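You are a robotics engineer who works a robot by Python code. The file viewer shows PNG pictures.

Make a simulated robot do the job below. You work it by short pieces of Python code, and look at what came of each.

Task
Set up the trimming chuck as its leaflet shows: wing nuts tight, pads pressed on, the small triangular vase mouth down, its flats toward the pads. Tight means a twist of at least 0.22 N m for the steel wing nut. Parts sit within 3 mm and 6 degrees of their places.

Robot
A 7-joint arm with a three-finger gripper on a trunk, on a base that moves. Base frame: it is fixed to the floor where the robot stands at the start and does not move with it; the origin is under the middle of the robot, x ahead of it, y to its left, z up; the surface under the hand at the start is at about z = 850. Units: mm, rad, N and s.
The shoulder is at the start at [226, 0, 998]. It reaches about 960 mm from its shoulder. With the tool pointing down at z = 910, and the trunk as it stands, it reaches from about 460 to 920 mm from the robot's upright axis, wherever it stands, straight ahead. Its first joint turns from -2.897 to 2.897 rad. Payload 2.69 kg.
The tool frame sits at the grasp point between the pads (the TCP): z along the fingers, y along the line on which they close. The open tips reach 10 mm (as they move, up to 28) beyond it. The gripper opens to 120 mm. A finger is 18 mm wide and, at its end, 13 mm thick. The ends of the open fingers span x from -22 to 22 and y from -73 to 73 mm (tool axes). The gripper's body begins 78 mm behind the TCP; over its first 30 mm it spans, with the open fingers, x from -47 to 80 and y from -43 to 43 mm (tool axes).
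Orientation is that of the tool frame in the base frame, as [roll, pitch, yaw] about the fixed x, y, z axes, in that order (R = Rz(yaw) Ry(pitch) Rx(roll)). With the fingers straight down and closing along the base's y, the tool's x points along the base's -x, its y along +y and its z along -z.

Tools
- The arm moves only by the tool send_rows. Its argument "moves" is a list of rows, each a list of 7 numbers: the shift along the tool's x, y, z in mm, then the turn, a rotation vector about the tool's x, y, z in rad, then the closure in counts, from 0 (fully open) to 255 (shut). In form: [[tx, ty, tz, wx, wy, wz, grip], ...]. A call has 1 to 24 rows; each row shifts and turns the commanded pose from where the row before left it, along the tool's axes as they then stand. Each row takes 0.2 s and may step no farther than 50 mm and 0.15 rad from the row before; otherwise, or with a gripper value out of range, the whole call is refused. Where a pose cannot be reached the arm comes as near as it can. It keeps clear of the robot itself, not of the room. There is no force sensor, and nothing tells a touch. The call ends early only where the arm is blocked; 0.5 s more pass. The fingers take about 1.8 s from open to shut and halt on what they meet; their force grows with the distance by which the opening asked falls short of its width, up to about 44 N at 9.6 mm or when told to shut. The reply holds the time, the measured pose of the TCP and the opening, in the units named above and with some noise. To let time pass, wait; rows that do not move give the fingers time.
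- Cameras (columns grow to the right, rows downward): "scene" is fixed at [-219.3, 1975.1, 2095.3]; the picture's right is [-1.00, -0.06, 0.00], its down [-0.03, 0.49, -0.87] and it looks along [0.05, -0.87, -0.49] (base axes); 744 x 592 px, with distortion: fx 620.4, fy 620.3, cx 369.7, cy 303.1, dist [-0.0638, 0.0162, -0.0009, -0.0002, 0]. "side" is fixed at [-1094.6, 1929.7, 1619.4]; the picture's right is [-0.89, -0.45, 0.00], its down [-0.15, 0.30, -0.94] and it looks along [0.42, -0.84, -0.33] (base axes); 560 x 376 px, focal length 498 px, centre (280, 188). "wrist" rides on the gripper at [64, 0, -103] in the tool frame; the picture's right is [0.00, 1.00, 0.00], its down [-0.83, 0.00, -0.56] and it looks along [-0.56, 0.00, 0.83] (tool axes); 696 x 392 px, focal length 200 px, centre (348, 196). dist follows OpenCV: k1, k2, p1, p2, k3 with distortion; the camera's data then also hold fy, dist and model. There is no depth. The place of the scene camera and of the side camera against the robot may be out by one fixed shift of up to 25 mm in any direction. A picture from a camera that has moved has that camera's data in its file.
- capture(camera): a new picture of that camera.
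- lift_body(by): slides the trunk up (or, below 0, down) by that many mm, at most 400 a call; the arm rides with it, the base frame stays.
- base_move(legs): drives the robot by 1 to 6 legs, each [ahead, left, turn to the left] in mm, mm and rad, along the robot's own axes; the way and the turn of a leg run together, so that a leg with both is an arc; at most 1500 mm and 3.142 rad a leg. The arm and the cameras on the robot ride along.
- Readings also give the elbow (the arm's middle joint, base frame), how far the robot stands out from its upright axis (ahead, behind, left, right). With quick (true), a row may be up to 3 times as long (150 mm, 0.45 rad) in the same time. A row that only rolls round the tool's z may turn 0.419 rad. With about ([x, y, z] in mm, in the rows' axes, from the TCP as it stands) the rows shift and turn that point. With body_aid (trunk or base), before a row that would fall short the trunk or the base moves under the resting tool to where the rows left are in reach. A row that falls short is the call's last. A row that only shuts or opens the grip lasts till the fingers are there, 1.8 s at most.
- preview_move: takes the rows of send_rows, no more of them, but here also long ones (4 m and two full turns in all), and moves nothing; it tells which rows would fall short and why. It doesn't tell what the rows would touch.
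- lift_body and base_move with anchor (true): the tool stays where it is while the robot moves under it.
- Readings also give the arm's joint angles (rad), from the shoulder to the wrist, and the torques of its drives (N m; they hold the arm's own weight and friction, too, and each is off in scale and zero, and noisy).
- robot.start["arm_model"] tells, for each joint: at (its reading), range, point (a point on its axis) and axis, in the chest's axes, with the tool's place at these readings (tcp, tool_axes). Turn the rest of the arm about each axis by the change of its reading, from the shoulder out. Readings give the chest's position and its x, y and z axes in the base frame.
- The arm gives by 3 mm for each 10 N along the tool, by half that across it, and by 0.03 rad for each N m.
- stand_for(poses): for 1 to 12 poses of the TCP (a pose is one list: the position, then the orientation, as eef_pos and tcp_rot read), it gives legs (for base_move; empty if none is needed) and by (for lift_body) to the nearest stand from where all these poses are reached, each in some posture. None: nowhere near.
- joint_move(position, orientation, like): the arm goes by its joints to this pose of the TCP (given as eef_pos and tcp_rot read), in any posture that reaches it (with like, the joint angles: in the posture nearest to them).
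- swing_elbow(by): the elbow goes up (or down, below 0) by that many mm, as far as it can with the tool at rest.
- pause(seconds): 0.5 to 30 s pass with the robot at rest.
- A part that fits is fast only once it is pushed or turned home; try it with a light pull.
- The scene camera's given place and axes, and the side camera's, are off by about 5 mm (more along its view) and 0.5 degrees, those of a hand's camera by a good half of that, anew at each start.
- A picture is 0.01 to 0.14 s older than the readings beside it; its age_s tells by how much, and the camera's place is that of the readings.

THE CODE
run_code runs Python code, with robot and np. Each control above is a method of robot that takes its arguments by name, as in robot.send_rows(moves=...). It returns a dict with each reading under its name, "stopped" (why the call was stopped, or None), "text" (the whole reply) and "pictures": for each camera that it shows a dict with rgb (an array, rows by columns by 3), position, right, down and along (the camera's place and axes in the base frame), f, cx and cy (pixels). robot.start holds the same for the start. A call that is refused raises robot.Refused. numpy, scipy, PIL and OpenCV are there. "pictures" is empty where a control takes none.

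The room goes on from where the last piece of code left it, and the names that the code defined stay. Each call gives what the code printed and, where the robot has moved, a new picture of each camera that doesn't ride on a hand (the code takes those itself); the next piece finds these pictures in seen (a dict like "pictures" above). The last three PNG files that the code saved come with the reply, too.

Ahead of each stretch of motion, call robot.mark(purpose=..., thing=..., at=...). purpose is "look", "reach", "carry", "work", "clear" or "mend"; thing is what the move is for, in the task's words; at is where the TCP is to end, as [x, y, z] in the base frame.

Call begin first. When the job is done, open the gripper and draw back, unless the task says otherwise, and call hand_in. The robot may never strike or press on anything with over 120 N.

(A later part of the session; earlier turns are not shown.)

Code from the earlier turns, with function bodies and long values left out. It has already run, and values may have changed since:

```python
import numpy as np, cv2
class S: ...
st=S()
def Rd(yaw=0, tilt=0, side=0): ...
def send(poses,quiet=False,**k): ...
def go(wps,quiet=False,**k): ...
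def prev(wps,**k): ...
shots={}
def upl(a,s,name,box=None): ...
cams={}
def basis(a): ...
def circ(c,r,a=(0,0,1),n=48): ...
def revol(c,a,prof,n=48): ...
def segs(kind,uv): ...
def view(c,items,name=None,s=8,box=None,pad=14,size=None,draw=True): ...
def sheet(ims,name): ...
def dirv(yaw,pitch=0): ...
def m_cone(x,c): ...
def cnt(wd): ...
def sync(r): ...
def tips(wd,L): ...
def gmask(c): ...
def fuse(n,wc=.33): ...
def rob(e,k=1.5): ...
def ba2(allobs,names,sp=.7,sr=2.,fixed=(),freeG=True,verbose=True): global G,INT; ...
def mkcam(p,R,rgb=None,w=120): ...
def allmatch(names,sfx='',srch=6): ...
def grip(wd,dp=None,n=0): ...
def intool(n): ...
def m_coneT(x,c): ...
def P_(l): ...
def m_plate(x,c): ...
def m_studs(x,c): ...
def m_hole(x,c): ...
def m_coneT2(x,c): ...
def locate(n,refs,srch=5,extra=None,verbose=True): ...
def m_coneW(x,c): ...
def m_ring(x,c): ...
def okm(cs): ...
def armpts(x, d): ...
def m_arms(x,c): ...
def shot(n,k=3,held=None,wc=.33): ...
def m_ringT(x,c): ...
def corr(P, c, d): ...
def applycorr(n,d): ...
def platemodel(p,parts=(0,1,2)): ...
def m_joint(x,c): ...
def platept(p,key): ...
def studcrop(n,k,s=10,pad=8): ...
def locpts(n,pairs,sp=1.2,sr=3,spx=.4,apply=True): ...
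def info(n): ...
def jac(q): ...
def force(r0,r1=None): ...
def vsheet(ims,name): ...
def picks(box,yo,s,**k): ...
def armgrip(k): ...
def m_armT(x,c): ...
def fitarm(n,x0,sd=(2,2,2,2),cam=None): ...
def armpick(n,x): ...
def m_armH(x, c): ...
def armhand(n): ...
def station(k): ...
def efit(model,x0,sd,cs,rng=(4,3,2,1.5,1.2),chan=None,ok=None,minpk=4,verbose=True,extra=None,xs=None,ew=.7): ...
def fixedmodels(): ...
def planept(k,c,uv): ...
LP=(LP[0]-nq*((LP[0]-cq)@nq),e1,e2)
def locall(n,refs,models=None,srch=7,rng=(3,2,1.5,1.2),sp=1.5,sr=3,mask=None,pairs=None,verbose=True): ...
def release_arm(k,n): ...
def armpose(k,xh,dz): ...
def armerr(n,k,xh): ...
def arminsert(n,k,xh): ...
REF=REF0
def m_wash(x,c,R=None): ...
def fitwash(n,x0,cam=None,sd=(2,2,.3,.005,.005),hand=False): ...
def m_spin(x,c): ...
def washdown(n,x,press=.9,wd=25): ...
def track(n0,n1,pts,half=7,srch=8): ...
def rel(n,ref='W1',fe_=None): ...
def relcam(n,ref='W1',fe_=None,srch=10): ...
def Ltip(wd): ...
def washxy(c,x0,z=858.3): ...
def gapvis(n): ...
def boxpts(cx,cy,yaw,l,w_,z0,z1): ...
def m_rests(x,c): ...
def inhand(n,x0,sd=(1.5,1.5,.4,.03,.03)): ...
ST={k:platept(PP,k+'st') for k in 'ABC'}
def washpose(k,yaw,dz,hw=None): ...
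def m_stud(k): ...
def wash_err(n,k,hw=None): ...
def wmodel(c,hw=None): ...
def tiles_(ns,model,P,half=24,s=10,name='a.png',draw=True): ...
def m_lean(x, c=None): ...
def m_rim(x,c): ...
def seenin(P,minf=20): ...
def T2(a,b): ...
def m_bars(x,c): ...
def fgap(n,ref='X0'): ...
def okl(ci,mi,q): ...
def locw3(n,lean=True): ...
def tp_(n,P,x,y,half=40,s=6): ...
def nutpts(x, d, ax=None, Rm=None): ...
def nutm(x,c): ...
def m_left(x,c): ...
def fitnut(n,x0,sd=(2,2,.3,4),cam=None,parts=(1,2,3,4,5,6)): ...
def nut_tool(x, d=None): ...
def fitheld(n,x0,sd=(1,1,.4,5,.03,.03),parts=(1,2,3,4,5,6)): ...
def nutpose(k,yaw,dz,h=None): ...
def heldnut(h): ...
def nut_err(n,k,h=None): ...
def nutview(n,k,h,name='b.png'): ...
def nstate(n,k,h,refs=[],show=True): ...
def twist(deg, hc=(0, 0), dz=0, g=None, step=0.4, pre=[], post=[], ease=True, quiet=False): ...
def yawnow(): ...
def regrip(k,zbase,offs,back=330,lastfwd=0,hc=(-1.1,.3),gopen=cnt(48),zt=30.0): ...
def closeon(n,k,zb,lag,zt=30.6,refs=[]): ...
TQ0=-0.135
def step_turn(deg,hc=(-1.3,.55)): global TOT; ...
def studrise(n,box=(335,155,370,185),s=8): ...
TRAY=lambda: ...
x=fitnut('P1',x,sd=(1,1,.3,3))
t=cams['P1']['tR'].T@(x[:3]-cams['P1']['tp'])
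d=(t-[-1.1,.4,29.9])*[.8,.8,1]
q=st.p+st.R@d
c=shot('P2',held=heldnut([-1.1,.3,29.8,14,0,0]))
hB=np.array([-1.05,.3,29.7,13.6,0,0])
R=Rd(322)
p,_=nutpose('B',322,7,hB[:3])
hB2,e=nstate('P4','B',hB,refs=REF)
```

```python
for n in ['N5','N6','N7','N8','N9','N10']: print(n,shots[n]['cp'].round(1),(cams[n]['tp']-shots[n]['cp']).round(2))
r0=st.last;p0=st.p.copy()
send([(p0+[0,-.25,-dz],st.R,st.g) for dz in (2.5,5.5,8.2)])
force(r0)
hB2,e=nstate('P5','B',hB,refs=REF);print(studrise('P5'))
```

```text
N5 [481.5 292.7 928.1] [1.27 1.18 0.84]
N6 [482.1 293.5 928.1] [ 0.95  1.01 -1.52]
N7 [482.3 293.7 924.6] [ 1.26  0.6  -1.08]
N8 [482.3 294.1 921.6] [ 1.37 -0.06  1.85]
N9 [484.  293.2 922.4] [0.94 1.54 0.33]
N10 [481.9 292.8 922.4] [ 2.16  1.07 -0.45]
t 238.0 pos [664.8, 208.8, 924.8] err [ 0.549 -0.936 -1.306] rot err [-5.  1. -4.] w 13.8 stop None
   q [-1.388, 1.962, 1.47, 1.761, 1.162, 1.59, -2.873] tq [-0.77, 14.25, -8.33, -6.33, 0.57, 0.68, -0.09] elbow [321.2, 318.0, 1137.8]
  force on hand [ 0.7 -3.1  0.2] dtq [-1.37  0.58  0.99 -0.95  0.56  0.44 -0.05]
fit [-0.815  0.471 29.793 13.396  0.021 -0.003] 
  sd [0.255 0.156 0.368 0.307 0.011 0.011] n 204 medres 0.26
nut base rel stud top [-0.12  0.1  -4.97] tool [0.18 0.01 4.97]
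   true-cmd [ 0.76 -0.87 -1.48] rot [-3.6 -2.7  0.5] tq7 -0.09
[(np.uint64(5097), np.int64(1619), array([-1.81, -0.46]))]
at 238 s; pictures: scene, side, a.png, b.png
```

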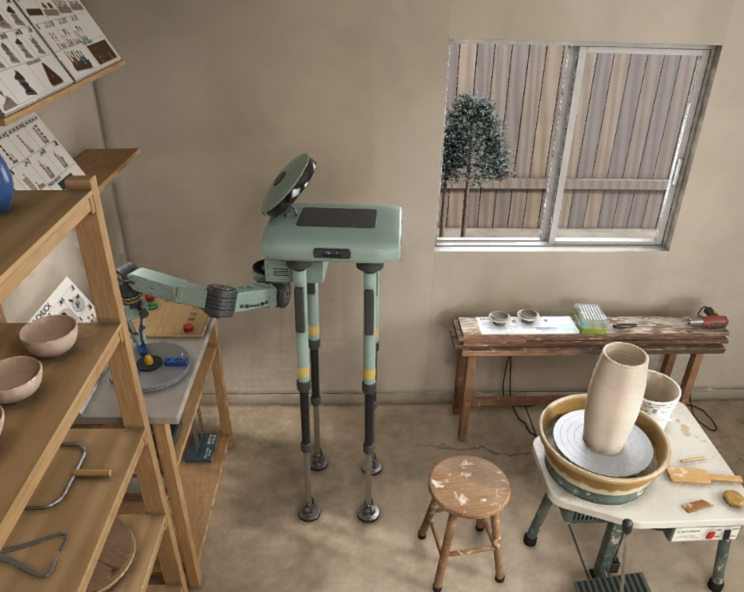

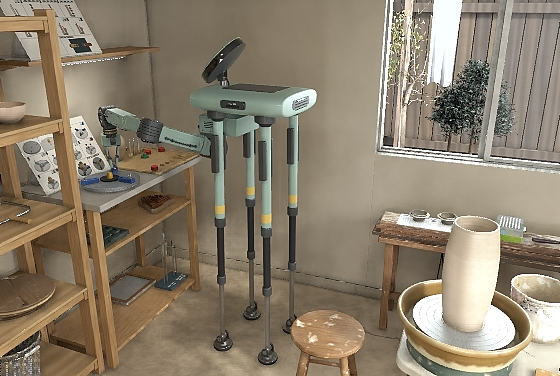

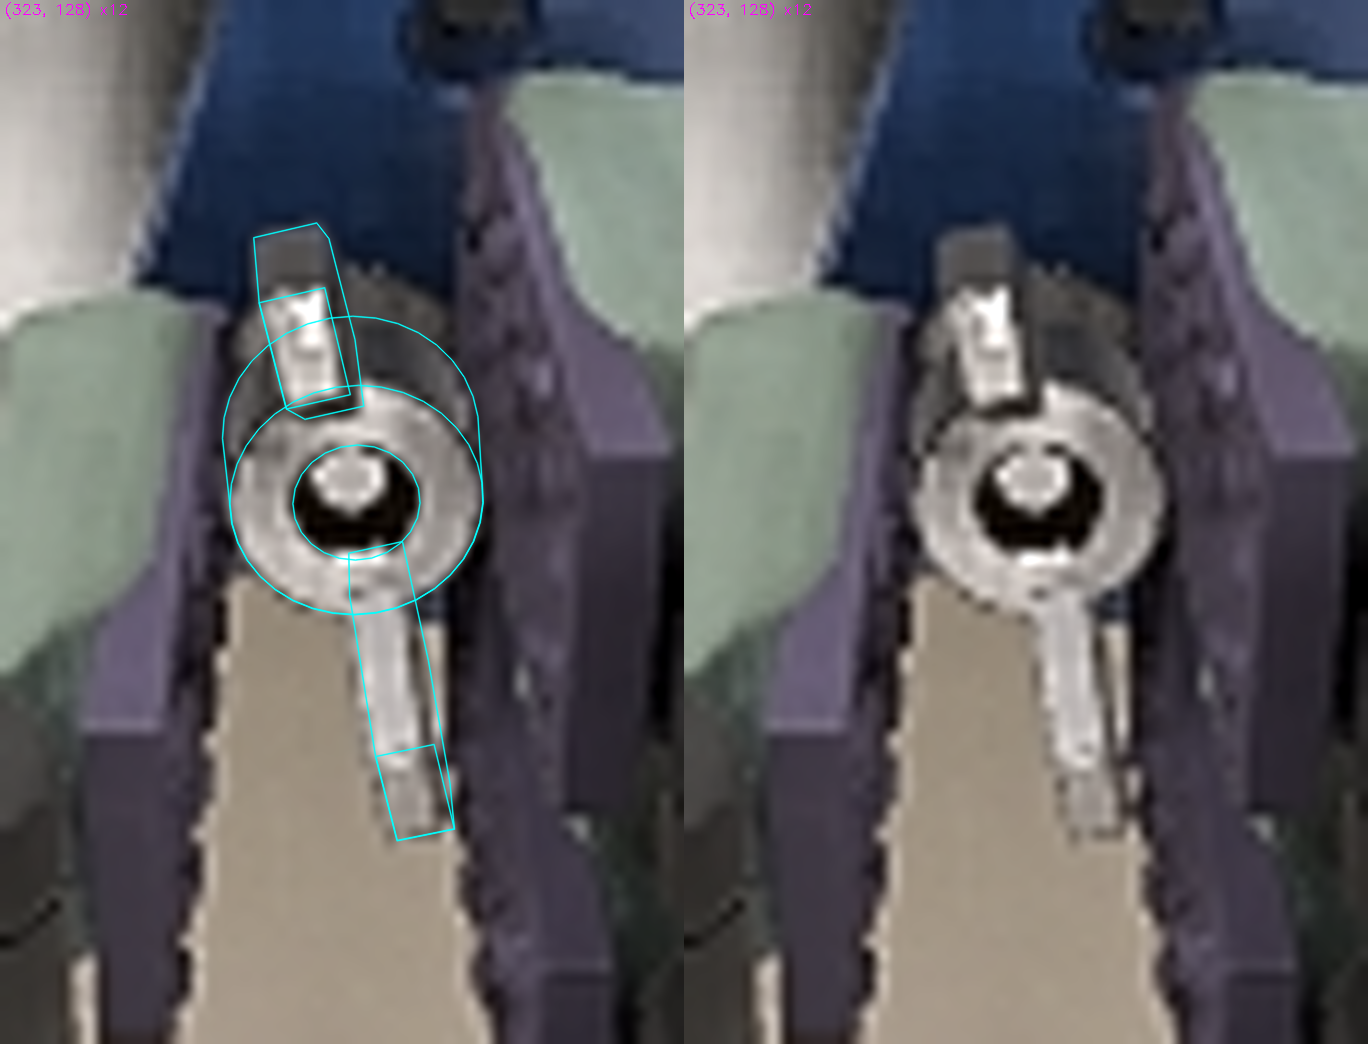

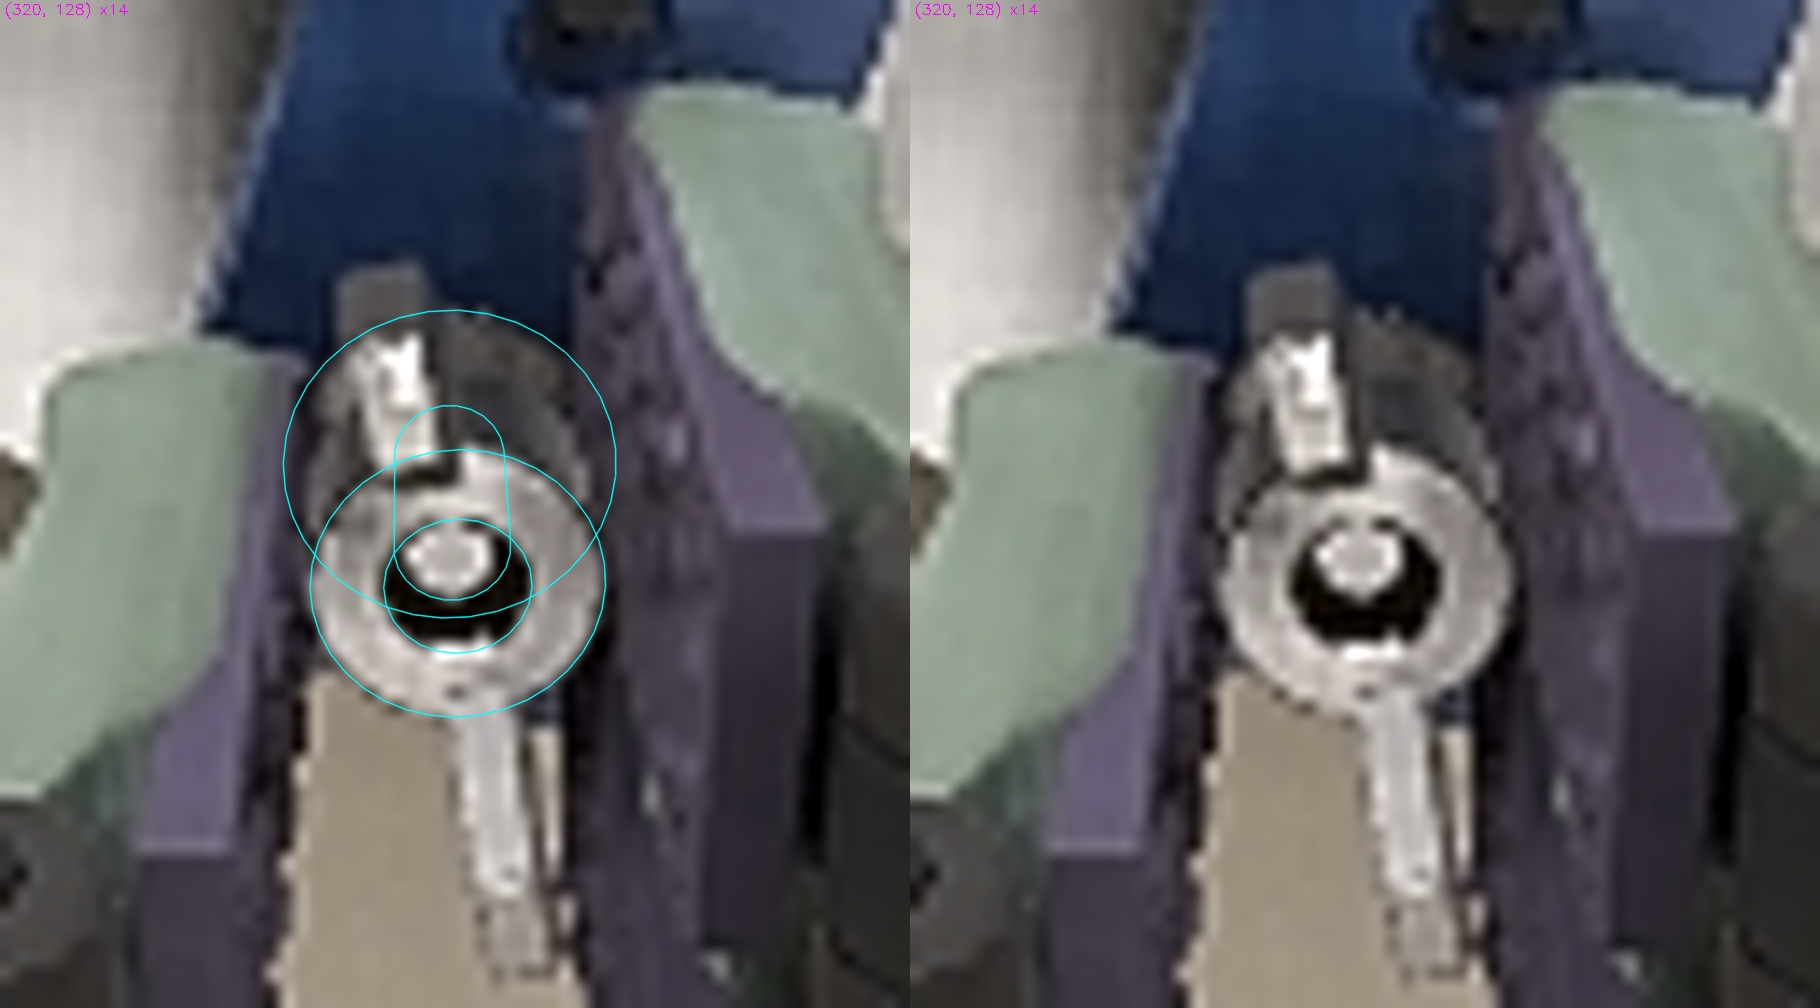

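```python
robot.mark(purpose='work',thing='wing nut',at=[float(v) for v in st.p+[0,0,-4]])
r=twist(330,(-.9,.45),pre=[[0,0,2.2,0,0,0,238]]);TOT=330
hB2,e=nstate('P6','B',hB2,refs=[]);print(studrise('P6'),'twist',r['joint torques'][6]-TQ0)
```

```text
t 241.7 pos [665.6, 207.9, 923.9] err [ 1.317 -1.316 -0.006] rot err [-4.  4. -6.] w 13.8 stop None
   q [-1.349, 1.766, 1.314, 1.759, 1.321, 1.78, 2.826] tq [-0.74, 14.42, -9.43, -3.9, 0.59, 0.5, -0.1] elbow [334.2, 340.5, 1072.4]
fit [-0.713  0.586 29.681 13.371 -0.005 -0.003] 
  sd [0.256 0.134 0.363 0.265 0.009 0.011] n 214 medres 0.23
nut base rel stud top [ 0.34 -0.23 -6.96] tool [-0.37 -0.18  6.96]
   true-cmd [ 1.43 -1.38 -1.37] rot [-1.   0.8  0.4] tq7 -0.1
[] twist 0.035
at 242 s; pictures: scene, side, a.png, b.png
```

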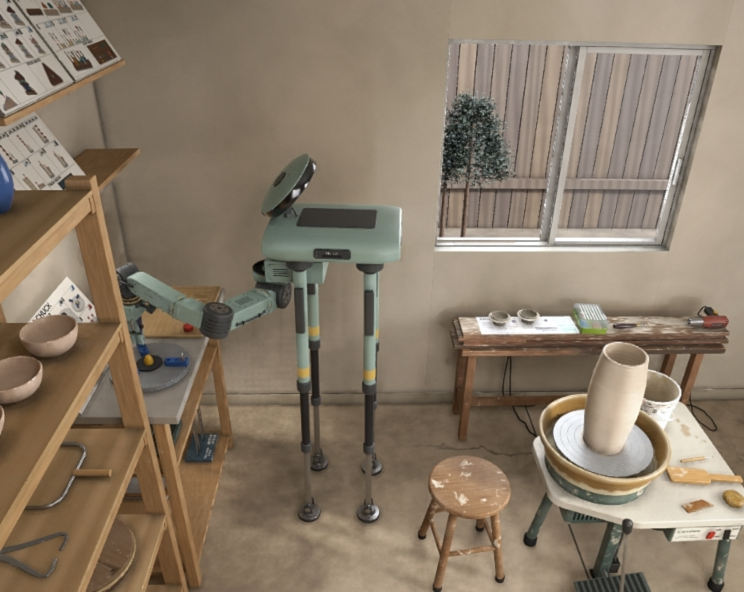

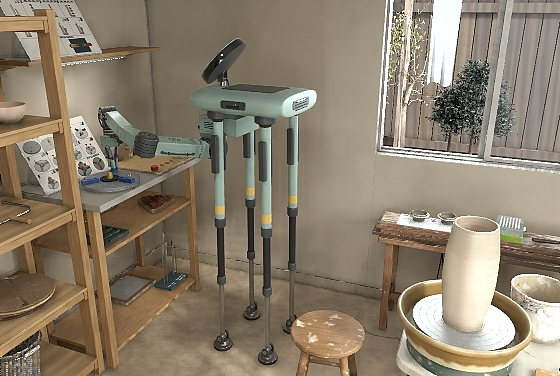

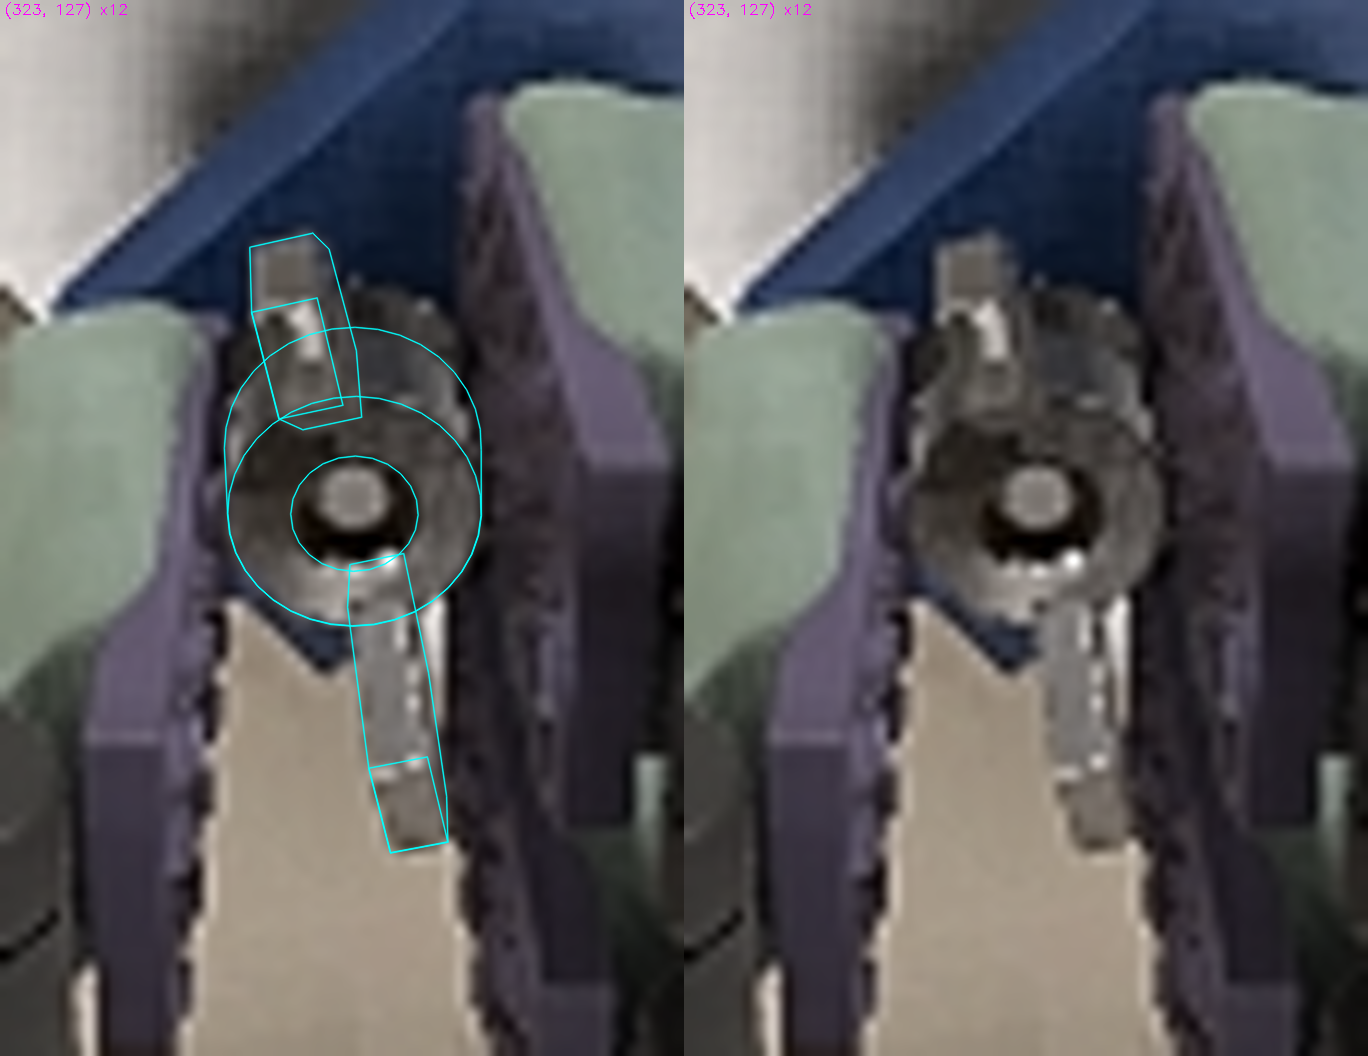

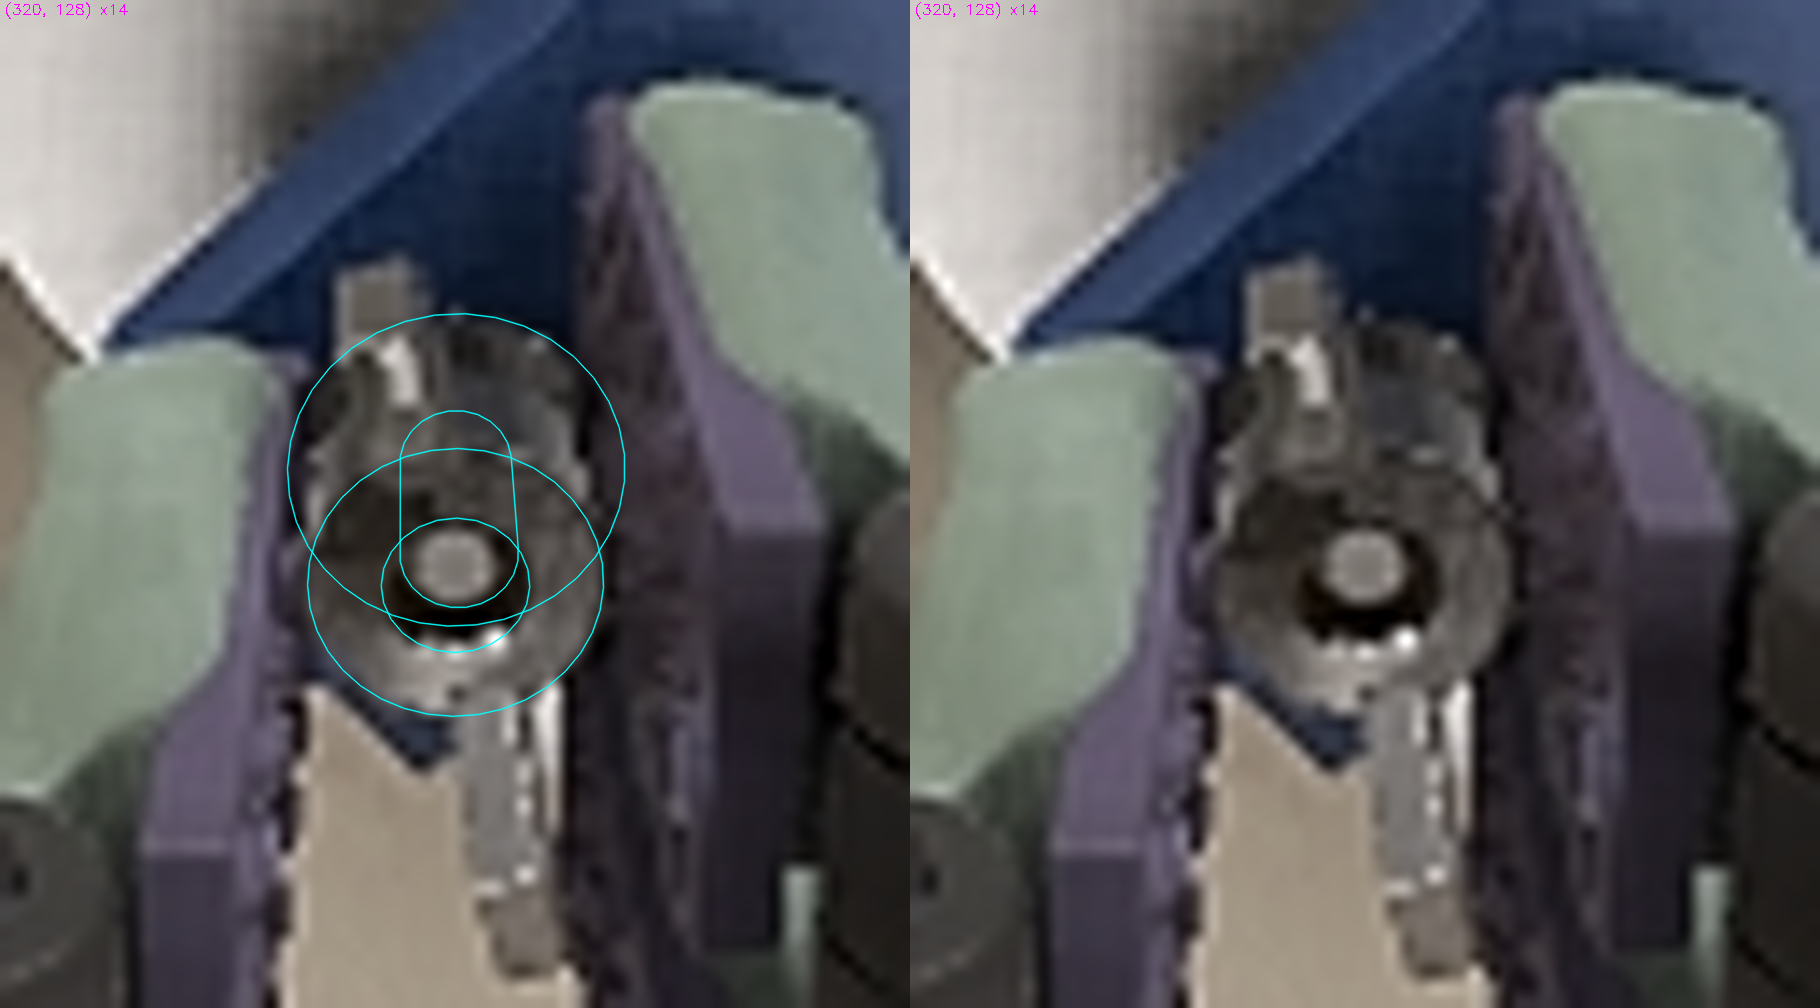

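```python
def cycle(k,n,offs,fwd=330,back=330,refs=[]):
    global TOT
    zb=ST[k][2]-6.0-TOT/360
    regrip(k,zb,np.array(offs),back=back,hc=(-1.1,.5),zt=29.9)
    lag=(15-back)%180
    d=closeon(n,k,zb,lag,zt=29.9,refs=refs);print('d',np.round(d,2))
    assert np.abs(d).max()<3
    r=twist(fwd,(-1.1,.55),g=238,pre=[[*d,0,0,0,cnt(30)],[0,0,0,0,0,0,238]]) if fwd else twist(.01,(-1.1,.55),g=238,pre=[[*d,0,0,0,cnt(30)],[0,0,0,0,0,0,238]])
    TOT+=fwd+lag-15;tq=r['joint torques'][6]-TQ0
    print('TOT',TOT,'twist',round(tq,2),'w',r['gripper_width'])
    return tq,(cams[n]['tp']-shots[n]['cp'])
tq,of=cycle('B','P7',[1.0,-1.0,-2.2])
assert tq<.2
tq,of=cycle('B','P8',of*.5+np.array([1.0,-1.0,-2.2])*.5)
hB2,e=nstate('P9','B',np.array([-1.1,.5,29.4,15,0,0]),refs=[],show=False);print(studrise('P9'))
```

```text
t 245.6 pos [664.1, 211.4, 923.9] err [ 0.132  1.594 -1.089] rot err [ 3. -0. -0.] w 48.1 stop None
   q [-1.395, 2.012, 1.508, 1.761, 1.127, 1.548, -2.854] tq [0.84, 14.08, -8.69, -6.08, -0.09, 0.34, -0.19] elbow [320.8, 313.8, 1151.6]
fit [666.508 208.381 892.8   365.68 ] 
  sd [0.128 0.093 0.26  0.283] n 245 medres 0.22
nut in tool [-2.97 -1.27 30.57]
lag 43.7 depth -7.01 true-cmd [ 0.9   1.3  -1.62]
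d [-1.68 -1.6   0.67]
t 250.2 pos [664.8, 208.8, 920.9] err [ 0.449  1.922 -3.423] rot err [-2. -1. -6.] w 14.1 stop None
   q [-1.344, 1.737, 1.299, 1.768, 1.349, 1.799, 2.813] tq [2.16, 15.11, -11.13, -3.17, -0.82, -0.36, -0.08] elbow [337.7, 338.9, 1069.7]
TOT 690 twist 0.06 w 14.1
t 254.1 pos [663.1, 211.3, 921.8] err [-0.916  2.645 -1.898] rot err [ 0. -4. -3.] w 48.0 stop None
   q [-1.395, 1.981, 1.487, 1.768, 1.155, 1.566, -2.866] tq [0.16, 13.27, -9.05, -5.1, -0.07, 0.31, -0.11] elbow [317.7, 316.1, 1144.4]
fit [666.472 208.391 891.809 367.089] 
  sd [0.127 0.092 0.26  0.284] n 243 medres 0.19
nut in tool [-2.72 -1.06 30.46]
lag 45.1 depth -8.0 true-cmd [ 0.77  2.16 -1.43]
d [-1.46 -1.4   0.56]
t 258.7 pos [665.7, 208.2, 921.5] err [ 1.362  2.184 -1.637] rot err [ 3. -4. -4.] w 14.2 stop None
   q [-1.358, 1.777, 1.33, 1.775, 1.321, 1.756, 2.82] tq [1.83, 13.84, -9.57, -1.83, -1.36, 0.34, -0.18] elbow [334.1, 337.9, 1080.2]
TOT 1050 twist -0.04 w 14.2
fit [-0.956  0.721 29.36  15.447 -0.015  0.008] 
  sd [0.252 0.144 0.362 0.295 0.01  0.01 ] n 212 medres 0.23
nut base rel stud top [ 0.31 -0.07 -8.85] tool [-0.25 -0.08  8.85]
   true-cmd [ 0.84  1.72 -2.83] rot [ 4.3 -7.6  5.3] tq7 -0.18
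[]
at 259 s; pictures: scene, side, b.png, a.png
```

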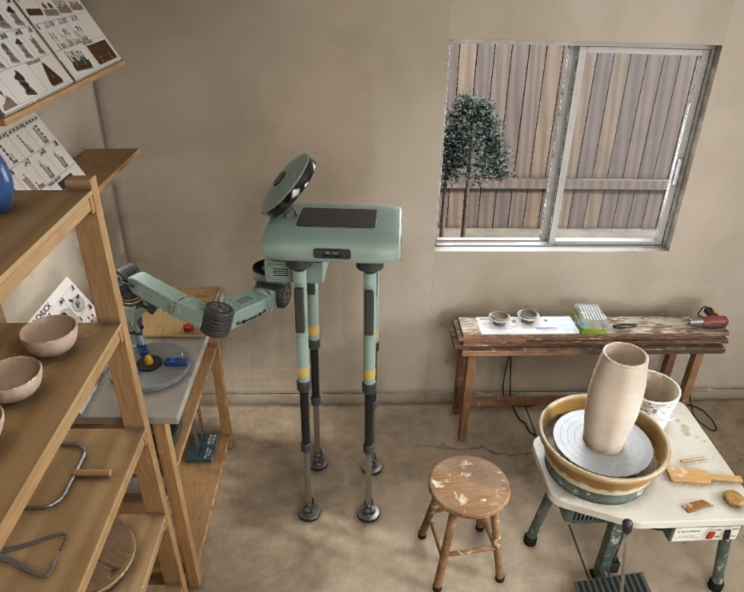

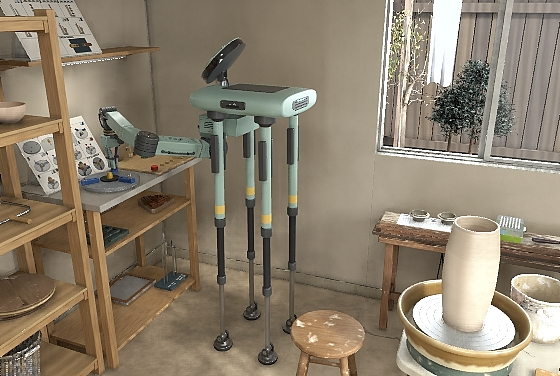

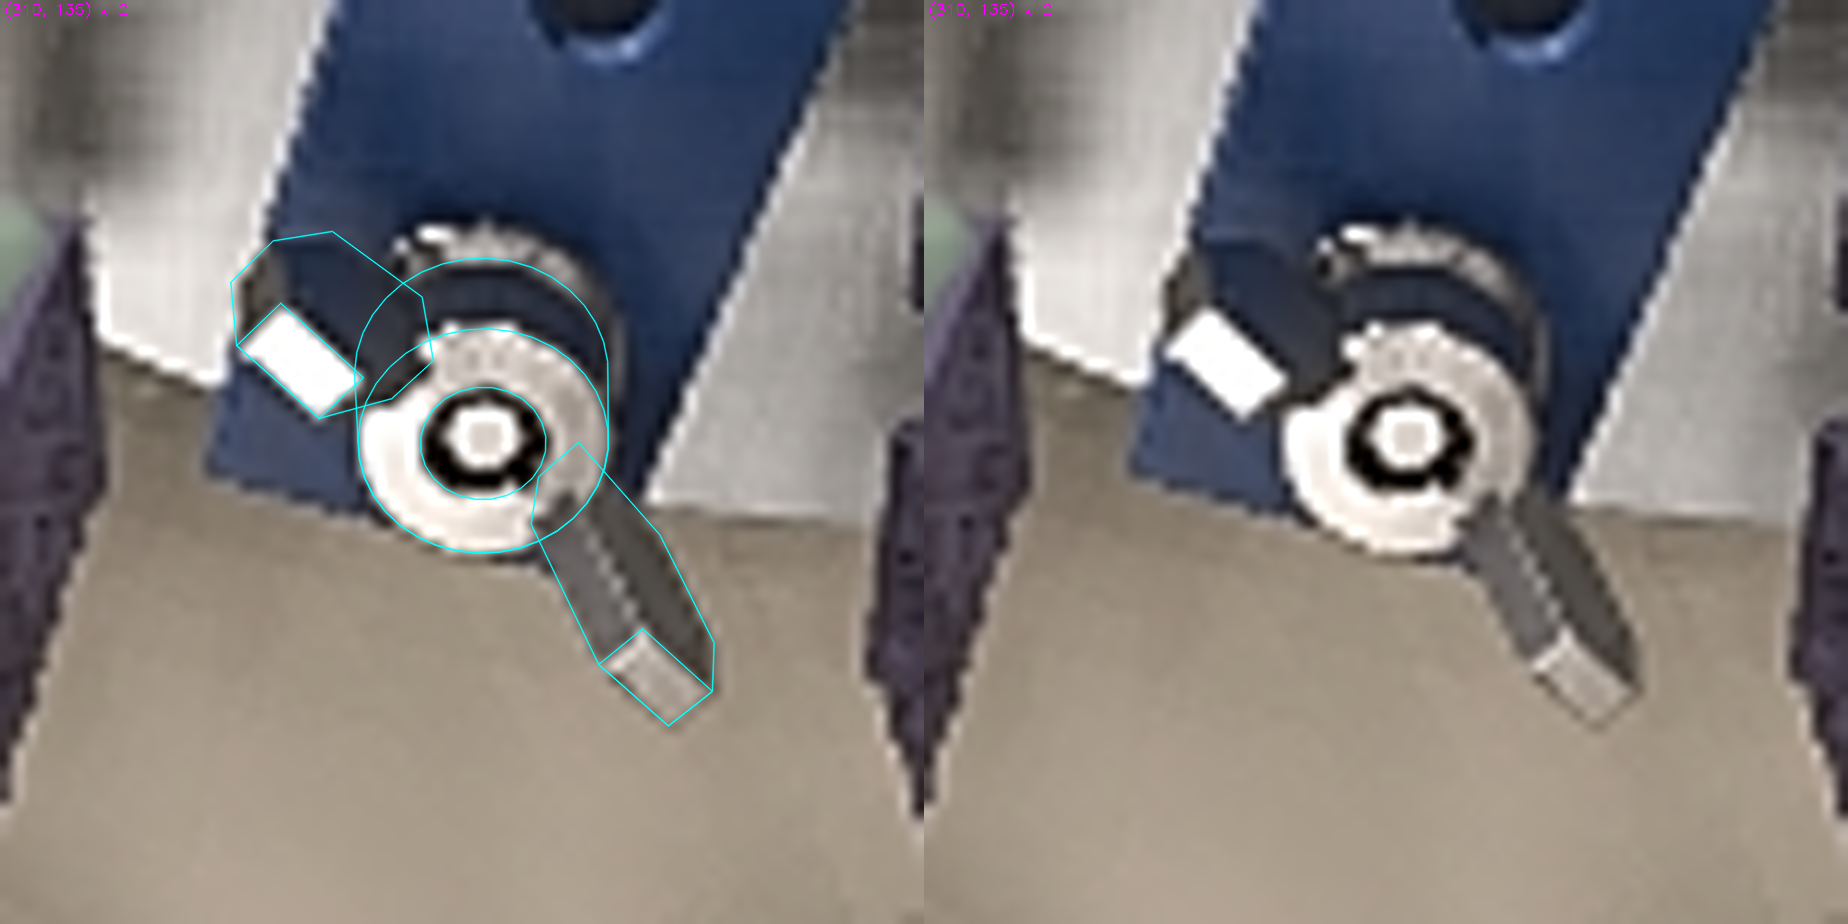

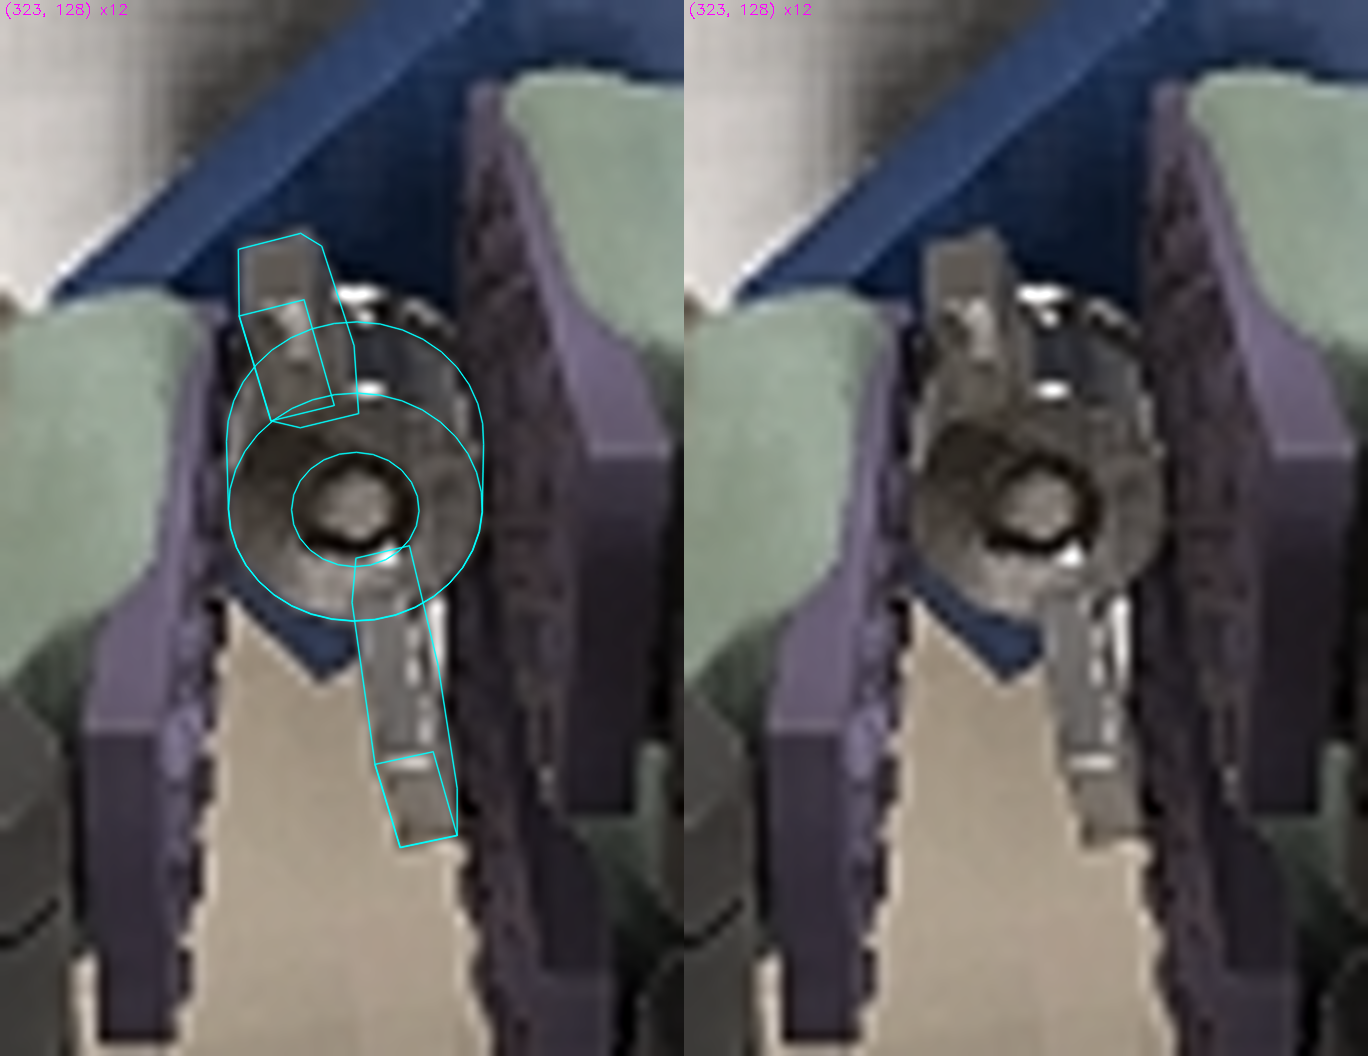

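```python
def cycle(k,n,offs,fwd=330,back=330,refs=[],gain=.6):
    global TOT
    zb=ST[k][2]-6.0-TOT/360
    regrip(k,zb,np.array(offs),back=back,hc=(-1.1,.5),zt=29.9)
    lag=(15-back)%180
    d=closeon(n,k,zb,lag,zt=29.9,refs=refs);print('d',np.round(d,2))
    assert np.abs(d).max()<3.5
    d=[d[0]*gain,d[1]*gain,d[2]]
    r=twist(max(fwd,.01),(-1.1,.55),g=238,pre=[[*d,0,0,0,cnt(30)],[0,0,0,0,0,0,238]])
    TOT+=fwd+lag-15;tq=r['joint torques'][6]-TQ0
    print('TOT',TOT,'twist',round(tq,2),'w',r['gripper_width'])
    return tq,(cams[n]['tp']-shots[n]['cp'])
tq,of=cycle('B','P10',[.9,.3,-1.7],fwd=285)
if tq<.18: tq=step_turn(45)
```

```text
t 262.6 pos [664.4, 209.3, 920.7] err [ 0.332  0.794 -1.789] rot err [-2. -2.  2.] w 48.3 stop None
   q [-1.393, 1.948, 1.464, 1.773, 1.18, 1.59, -2.885] tq [0.52, 14.59, -9.71, -5.18, -0.05, 0.18, -0.16] elbow [320.5, 319.7, 1136.8]
fit [666.569 208.434 890.847 367.244] 
  sd [0.129 0.09  0.26  0.275] n 247 medres 0.2
nut in tool [-1.77  0.53 29.61]
lag 45.2 depth -8.96 true-cmd [ 0.6   0.58 -2.04]
d [-0.6   0.03 -0.29]
t 267.2 pos [665.4, 208.0, 921.4] err [ 0.379  1.051 -1.375] rot err [-4.  4. -8.] w 14.3 stop None
   q [-1.351, 1.778, 1.326, 1.759, 1.311, 1.768, 2.044] tq [1.1, 15.14, -11.12, -3.06, -0.35, -0.39, -0.12] elbow [335.5, 335.0, 1077.8]
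TOT 1365 twist 0.02 w 14.3
TOT 1410 yaw 352 twist 0.02 w 14.0 yaw err mrad -6 q7 2.822
at 268 s; pictures: scene, side, b.png
```

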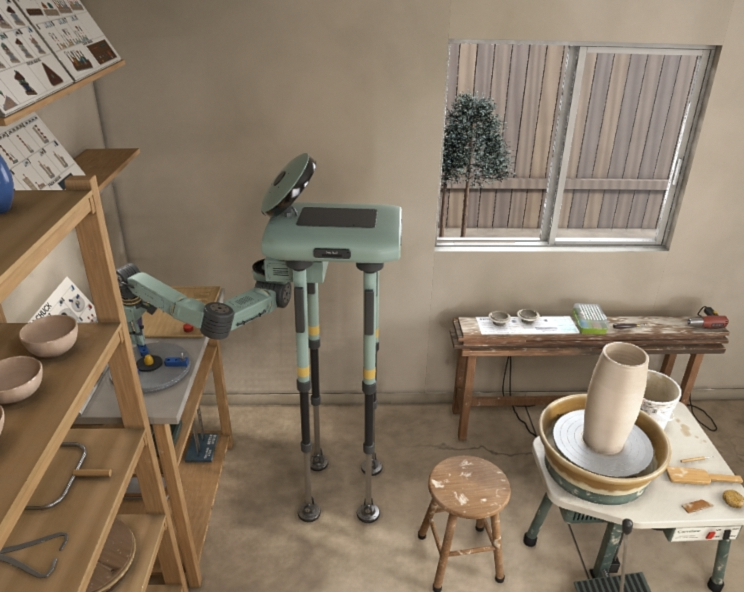

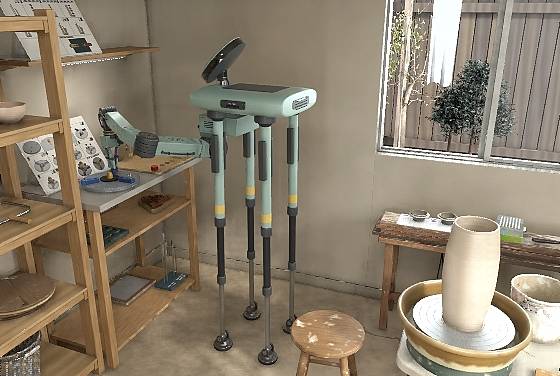

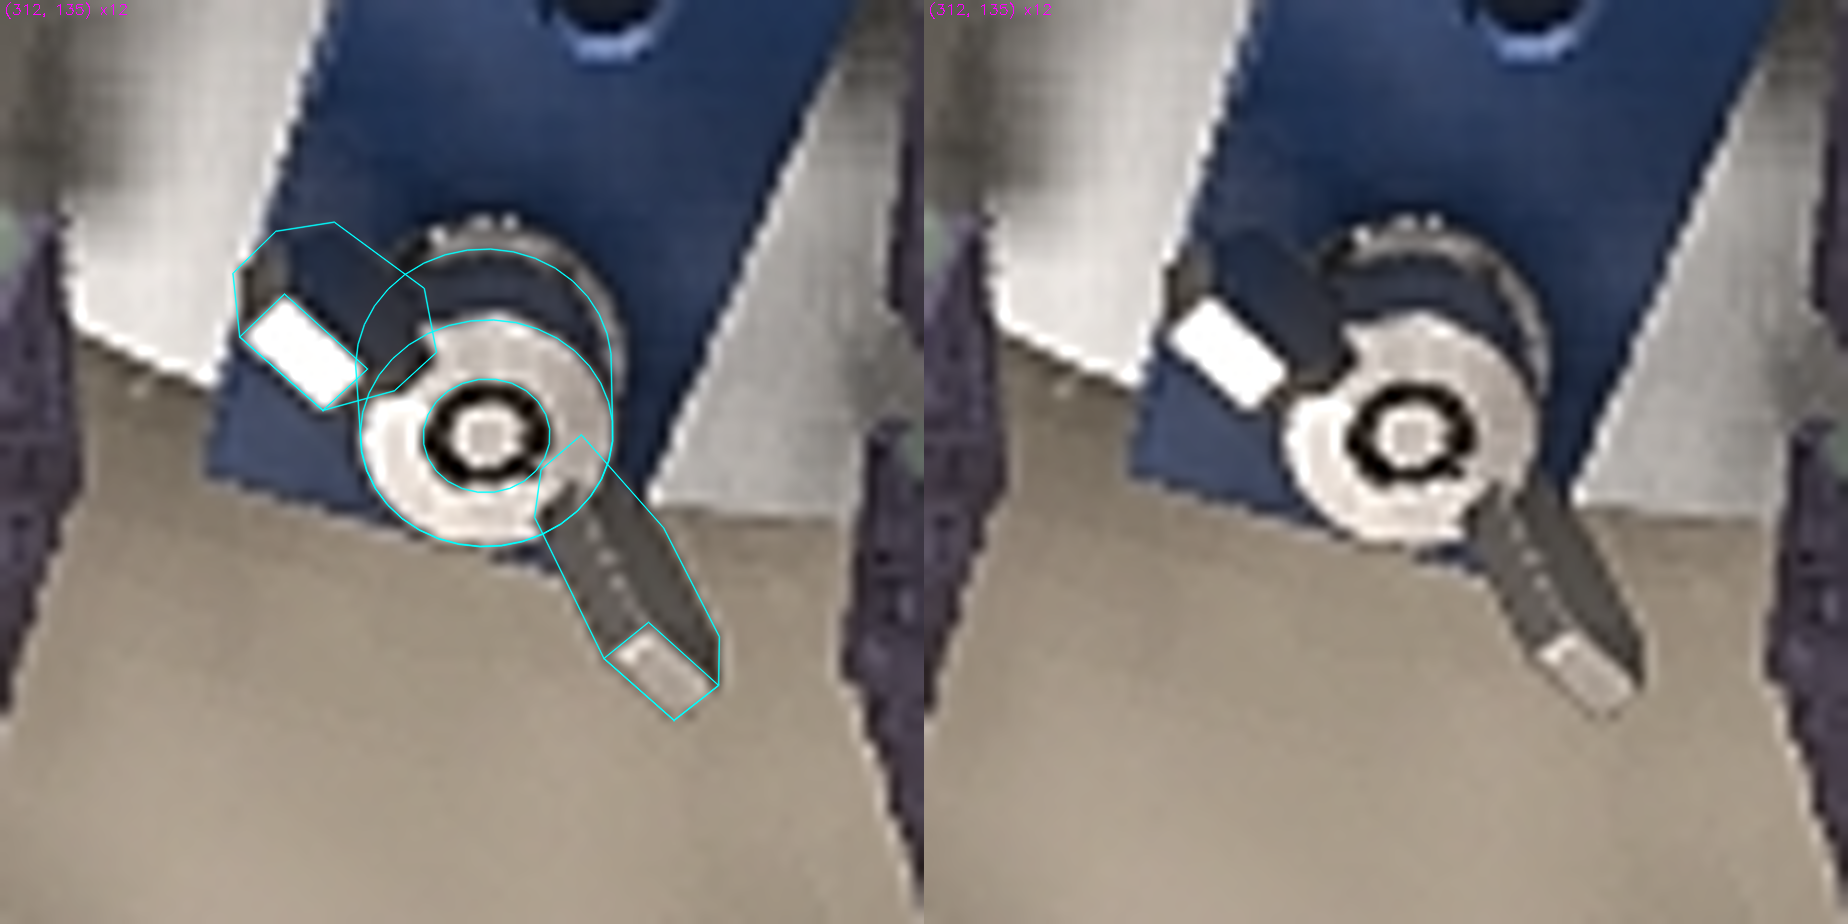

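```python
tq,of=cycle('B','P11',[.7,.6,-1.9],fwd=20,back=150)
for i in range(6):
    if tq>.33: break
    tq=step_turn(22 if tq<.18 else 10)
c=shot('P12');upl(shots['P12']['rgb'],12,'a.png',(320,128,385,200))
```

```text
t 270.7 pos [666.5, 208.3, 920.5] err [-0.117  0.661 -1.189] rot err [-6.  3. -3.] w 48.4 stop None
   q [-1.375, 1.922, 1.445, 1.756, 1.197, 1.623, 0.253] tq [0.44, 14.39, -9.36, -5.12, -0.19, 0.33, -0.09] elbow [326.0, 324.8, 1125.9]
fit [666.218 207.784 889.763 187.461] 
  sd [0.138 0.102 0.27  0.328] n 195 medres 0.34
nut in tool [ 0.9   1.27 29.2 ]
lag 45.5 depth -10.04 true-cmd [-0.42  1.82 -2.73]
d [ 1.8   0.69 -0.7 ]
t 272.4 pos [667.6, 206.8, 920.5] err [ 0.543  0.553 -1.885] rot err [1. 2. 6.] w 15.3 stop None
   q [-1.368, 1.887, 1.417, 1.761, 1.23, 1.658, 0.576] tq [2.27, 14.81, -11.54, -5.29, 0.01, -0.85, 0.07] elbow [330.2, 328.2, 1116.6]
TOT 1460 twist 0.21 w 15.3
TOT 1470 yaw 112 twist 0.29 w 15.3 yaw err mrad 10 q7 0.738
TOT 1480 yaw 102 twist 0.54 w 15.3 yaw err mrad 8 q7 0.908
at 274 s; pictures: scene, side, b.png, a.png
```

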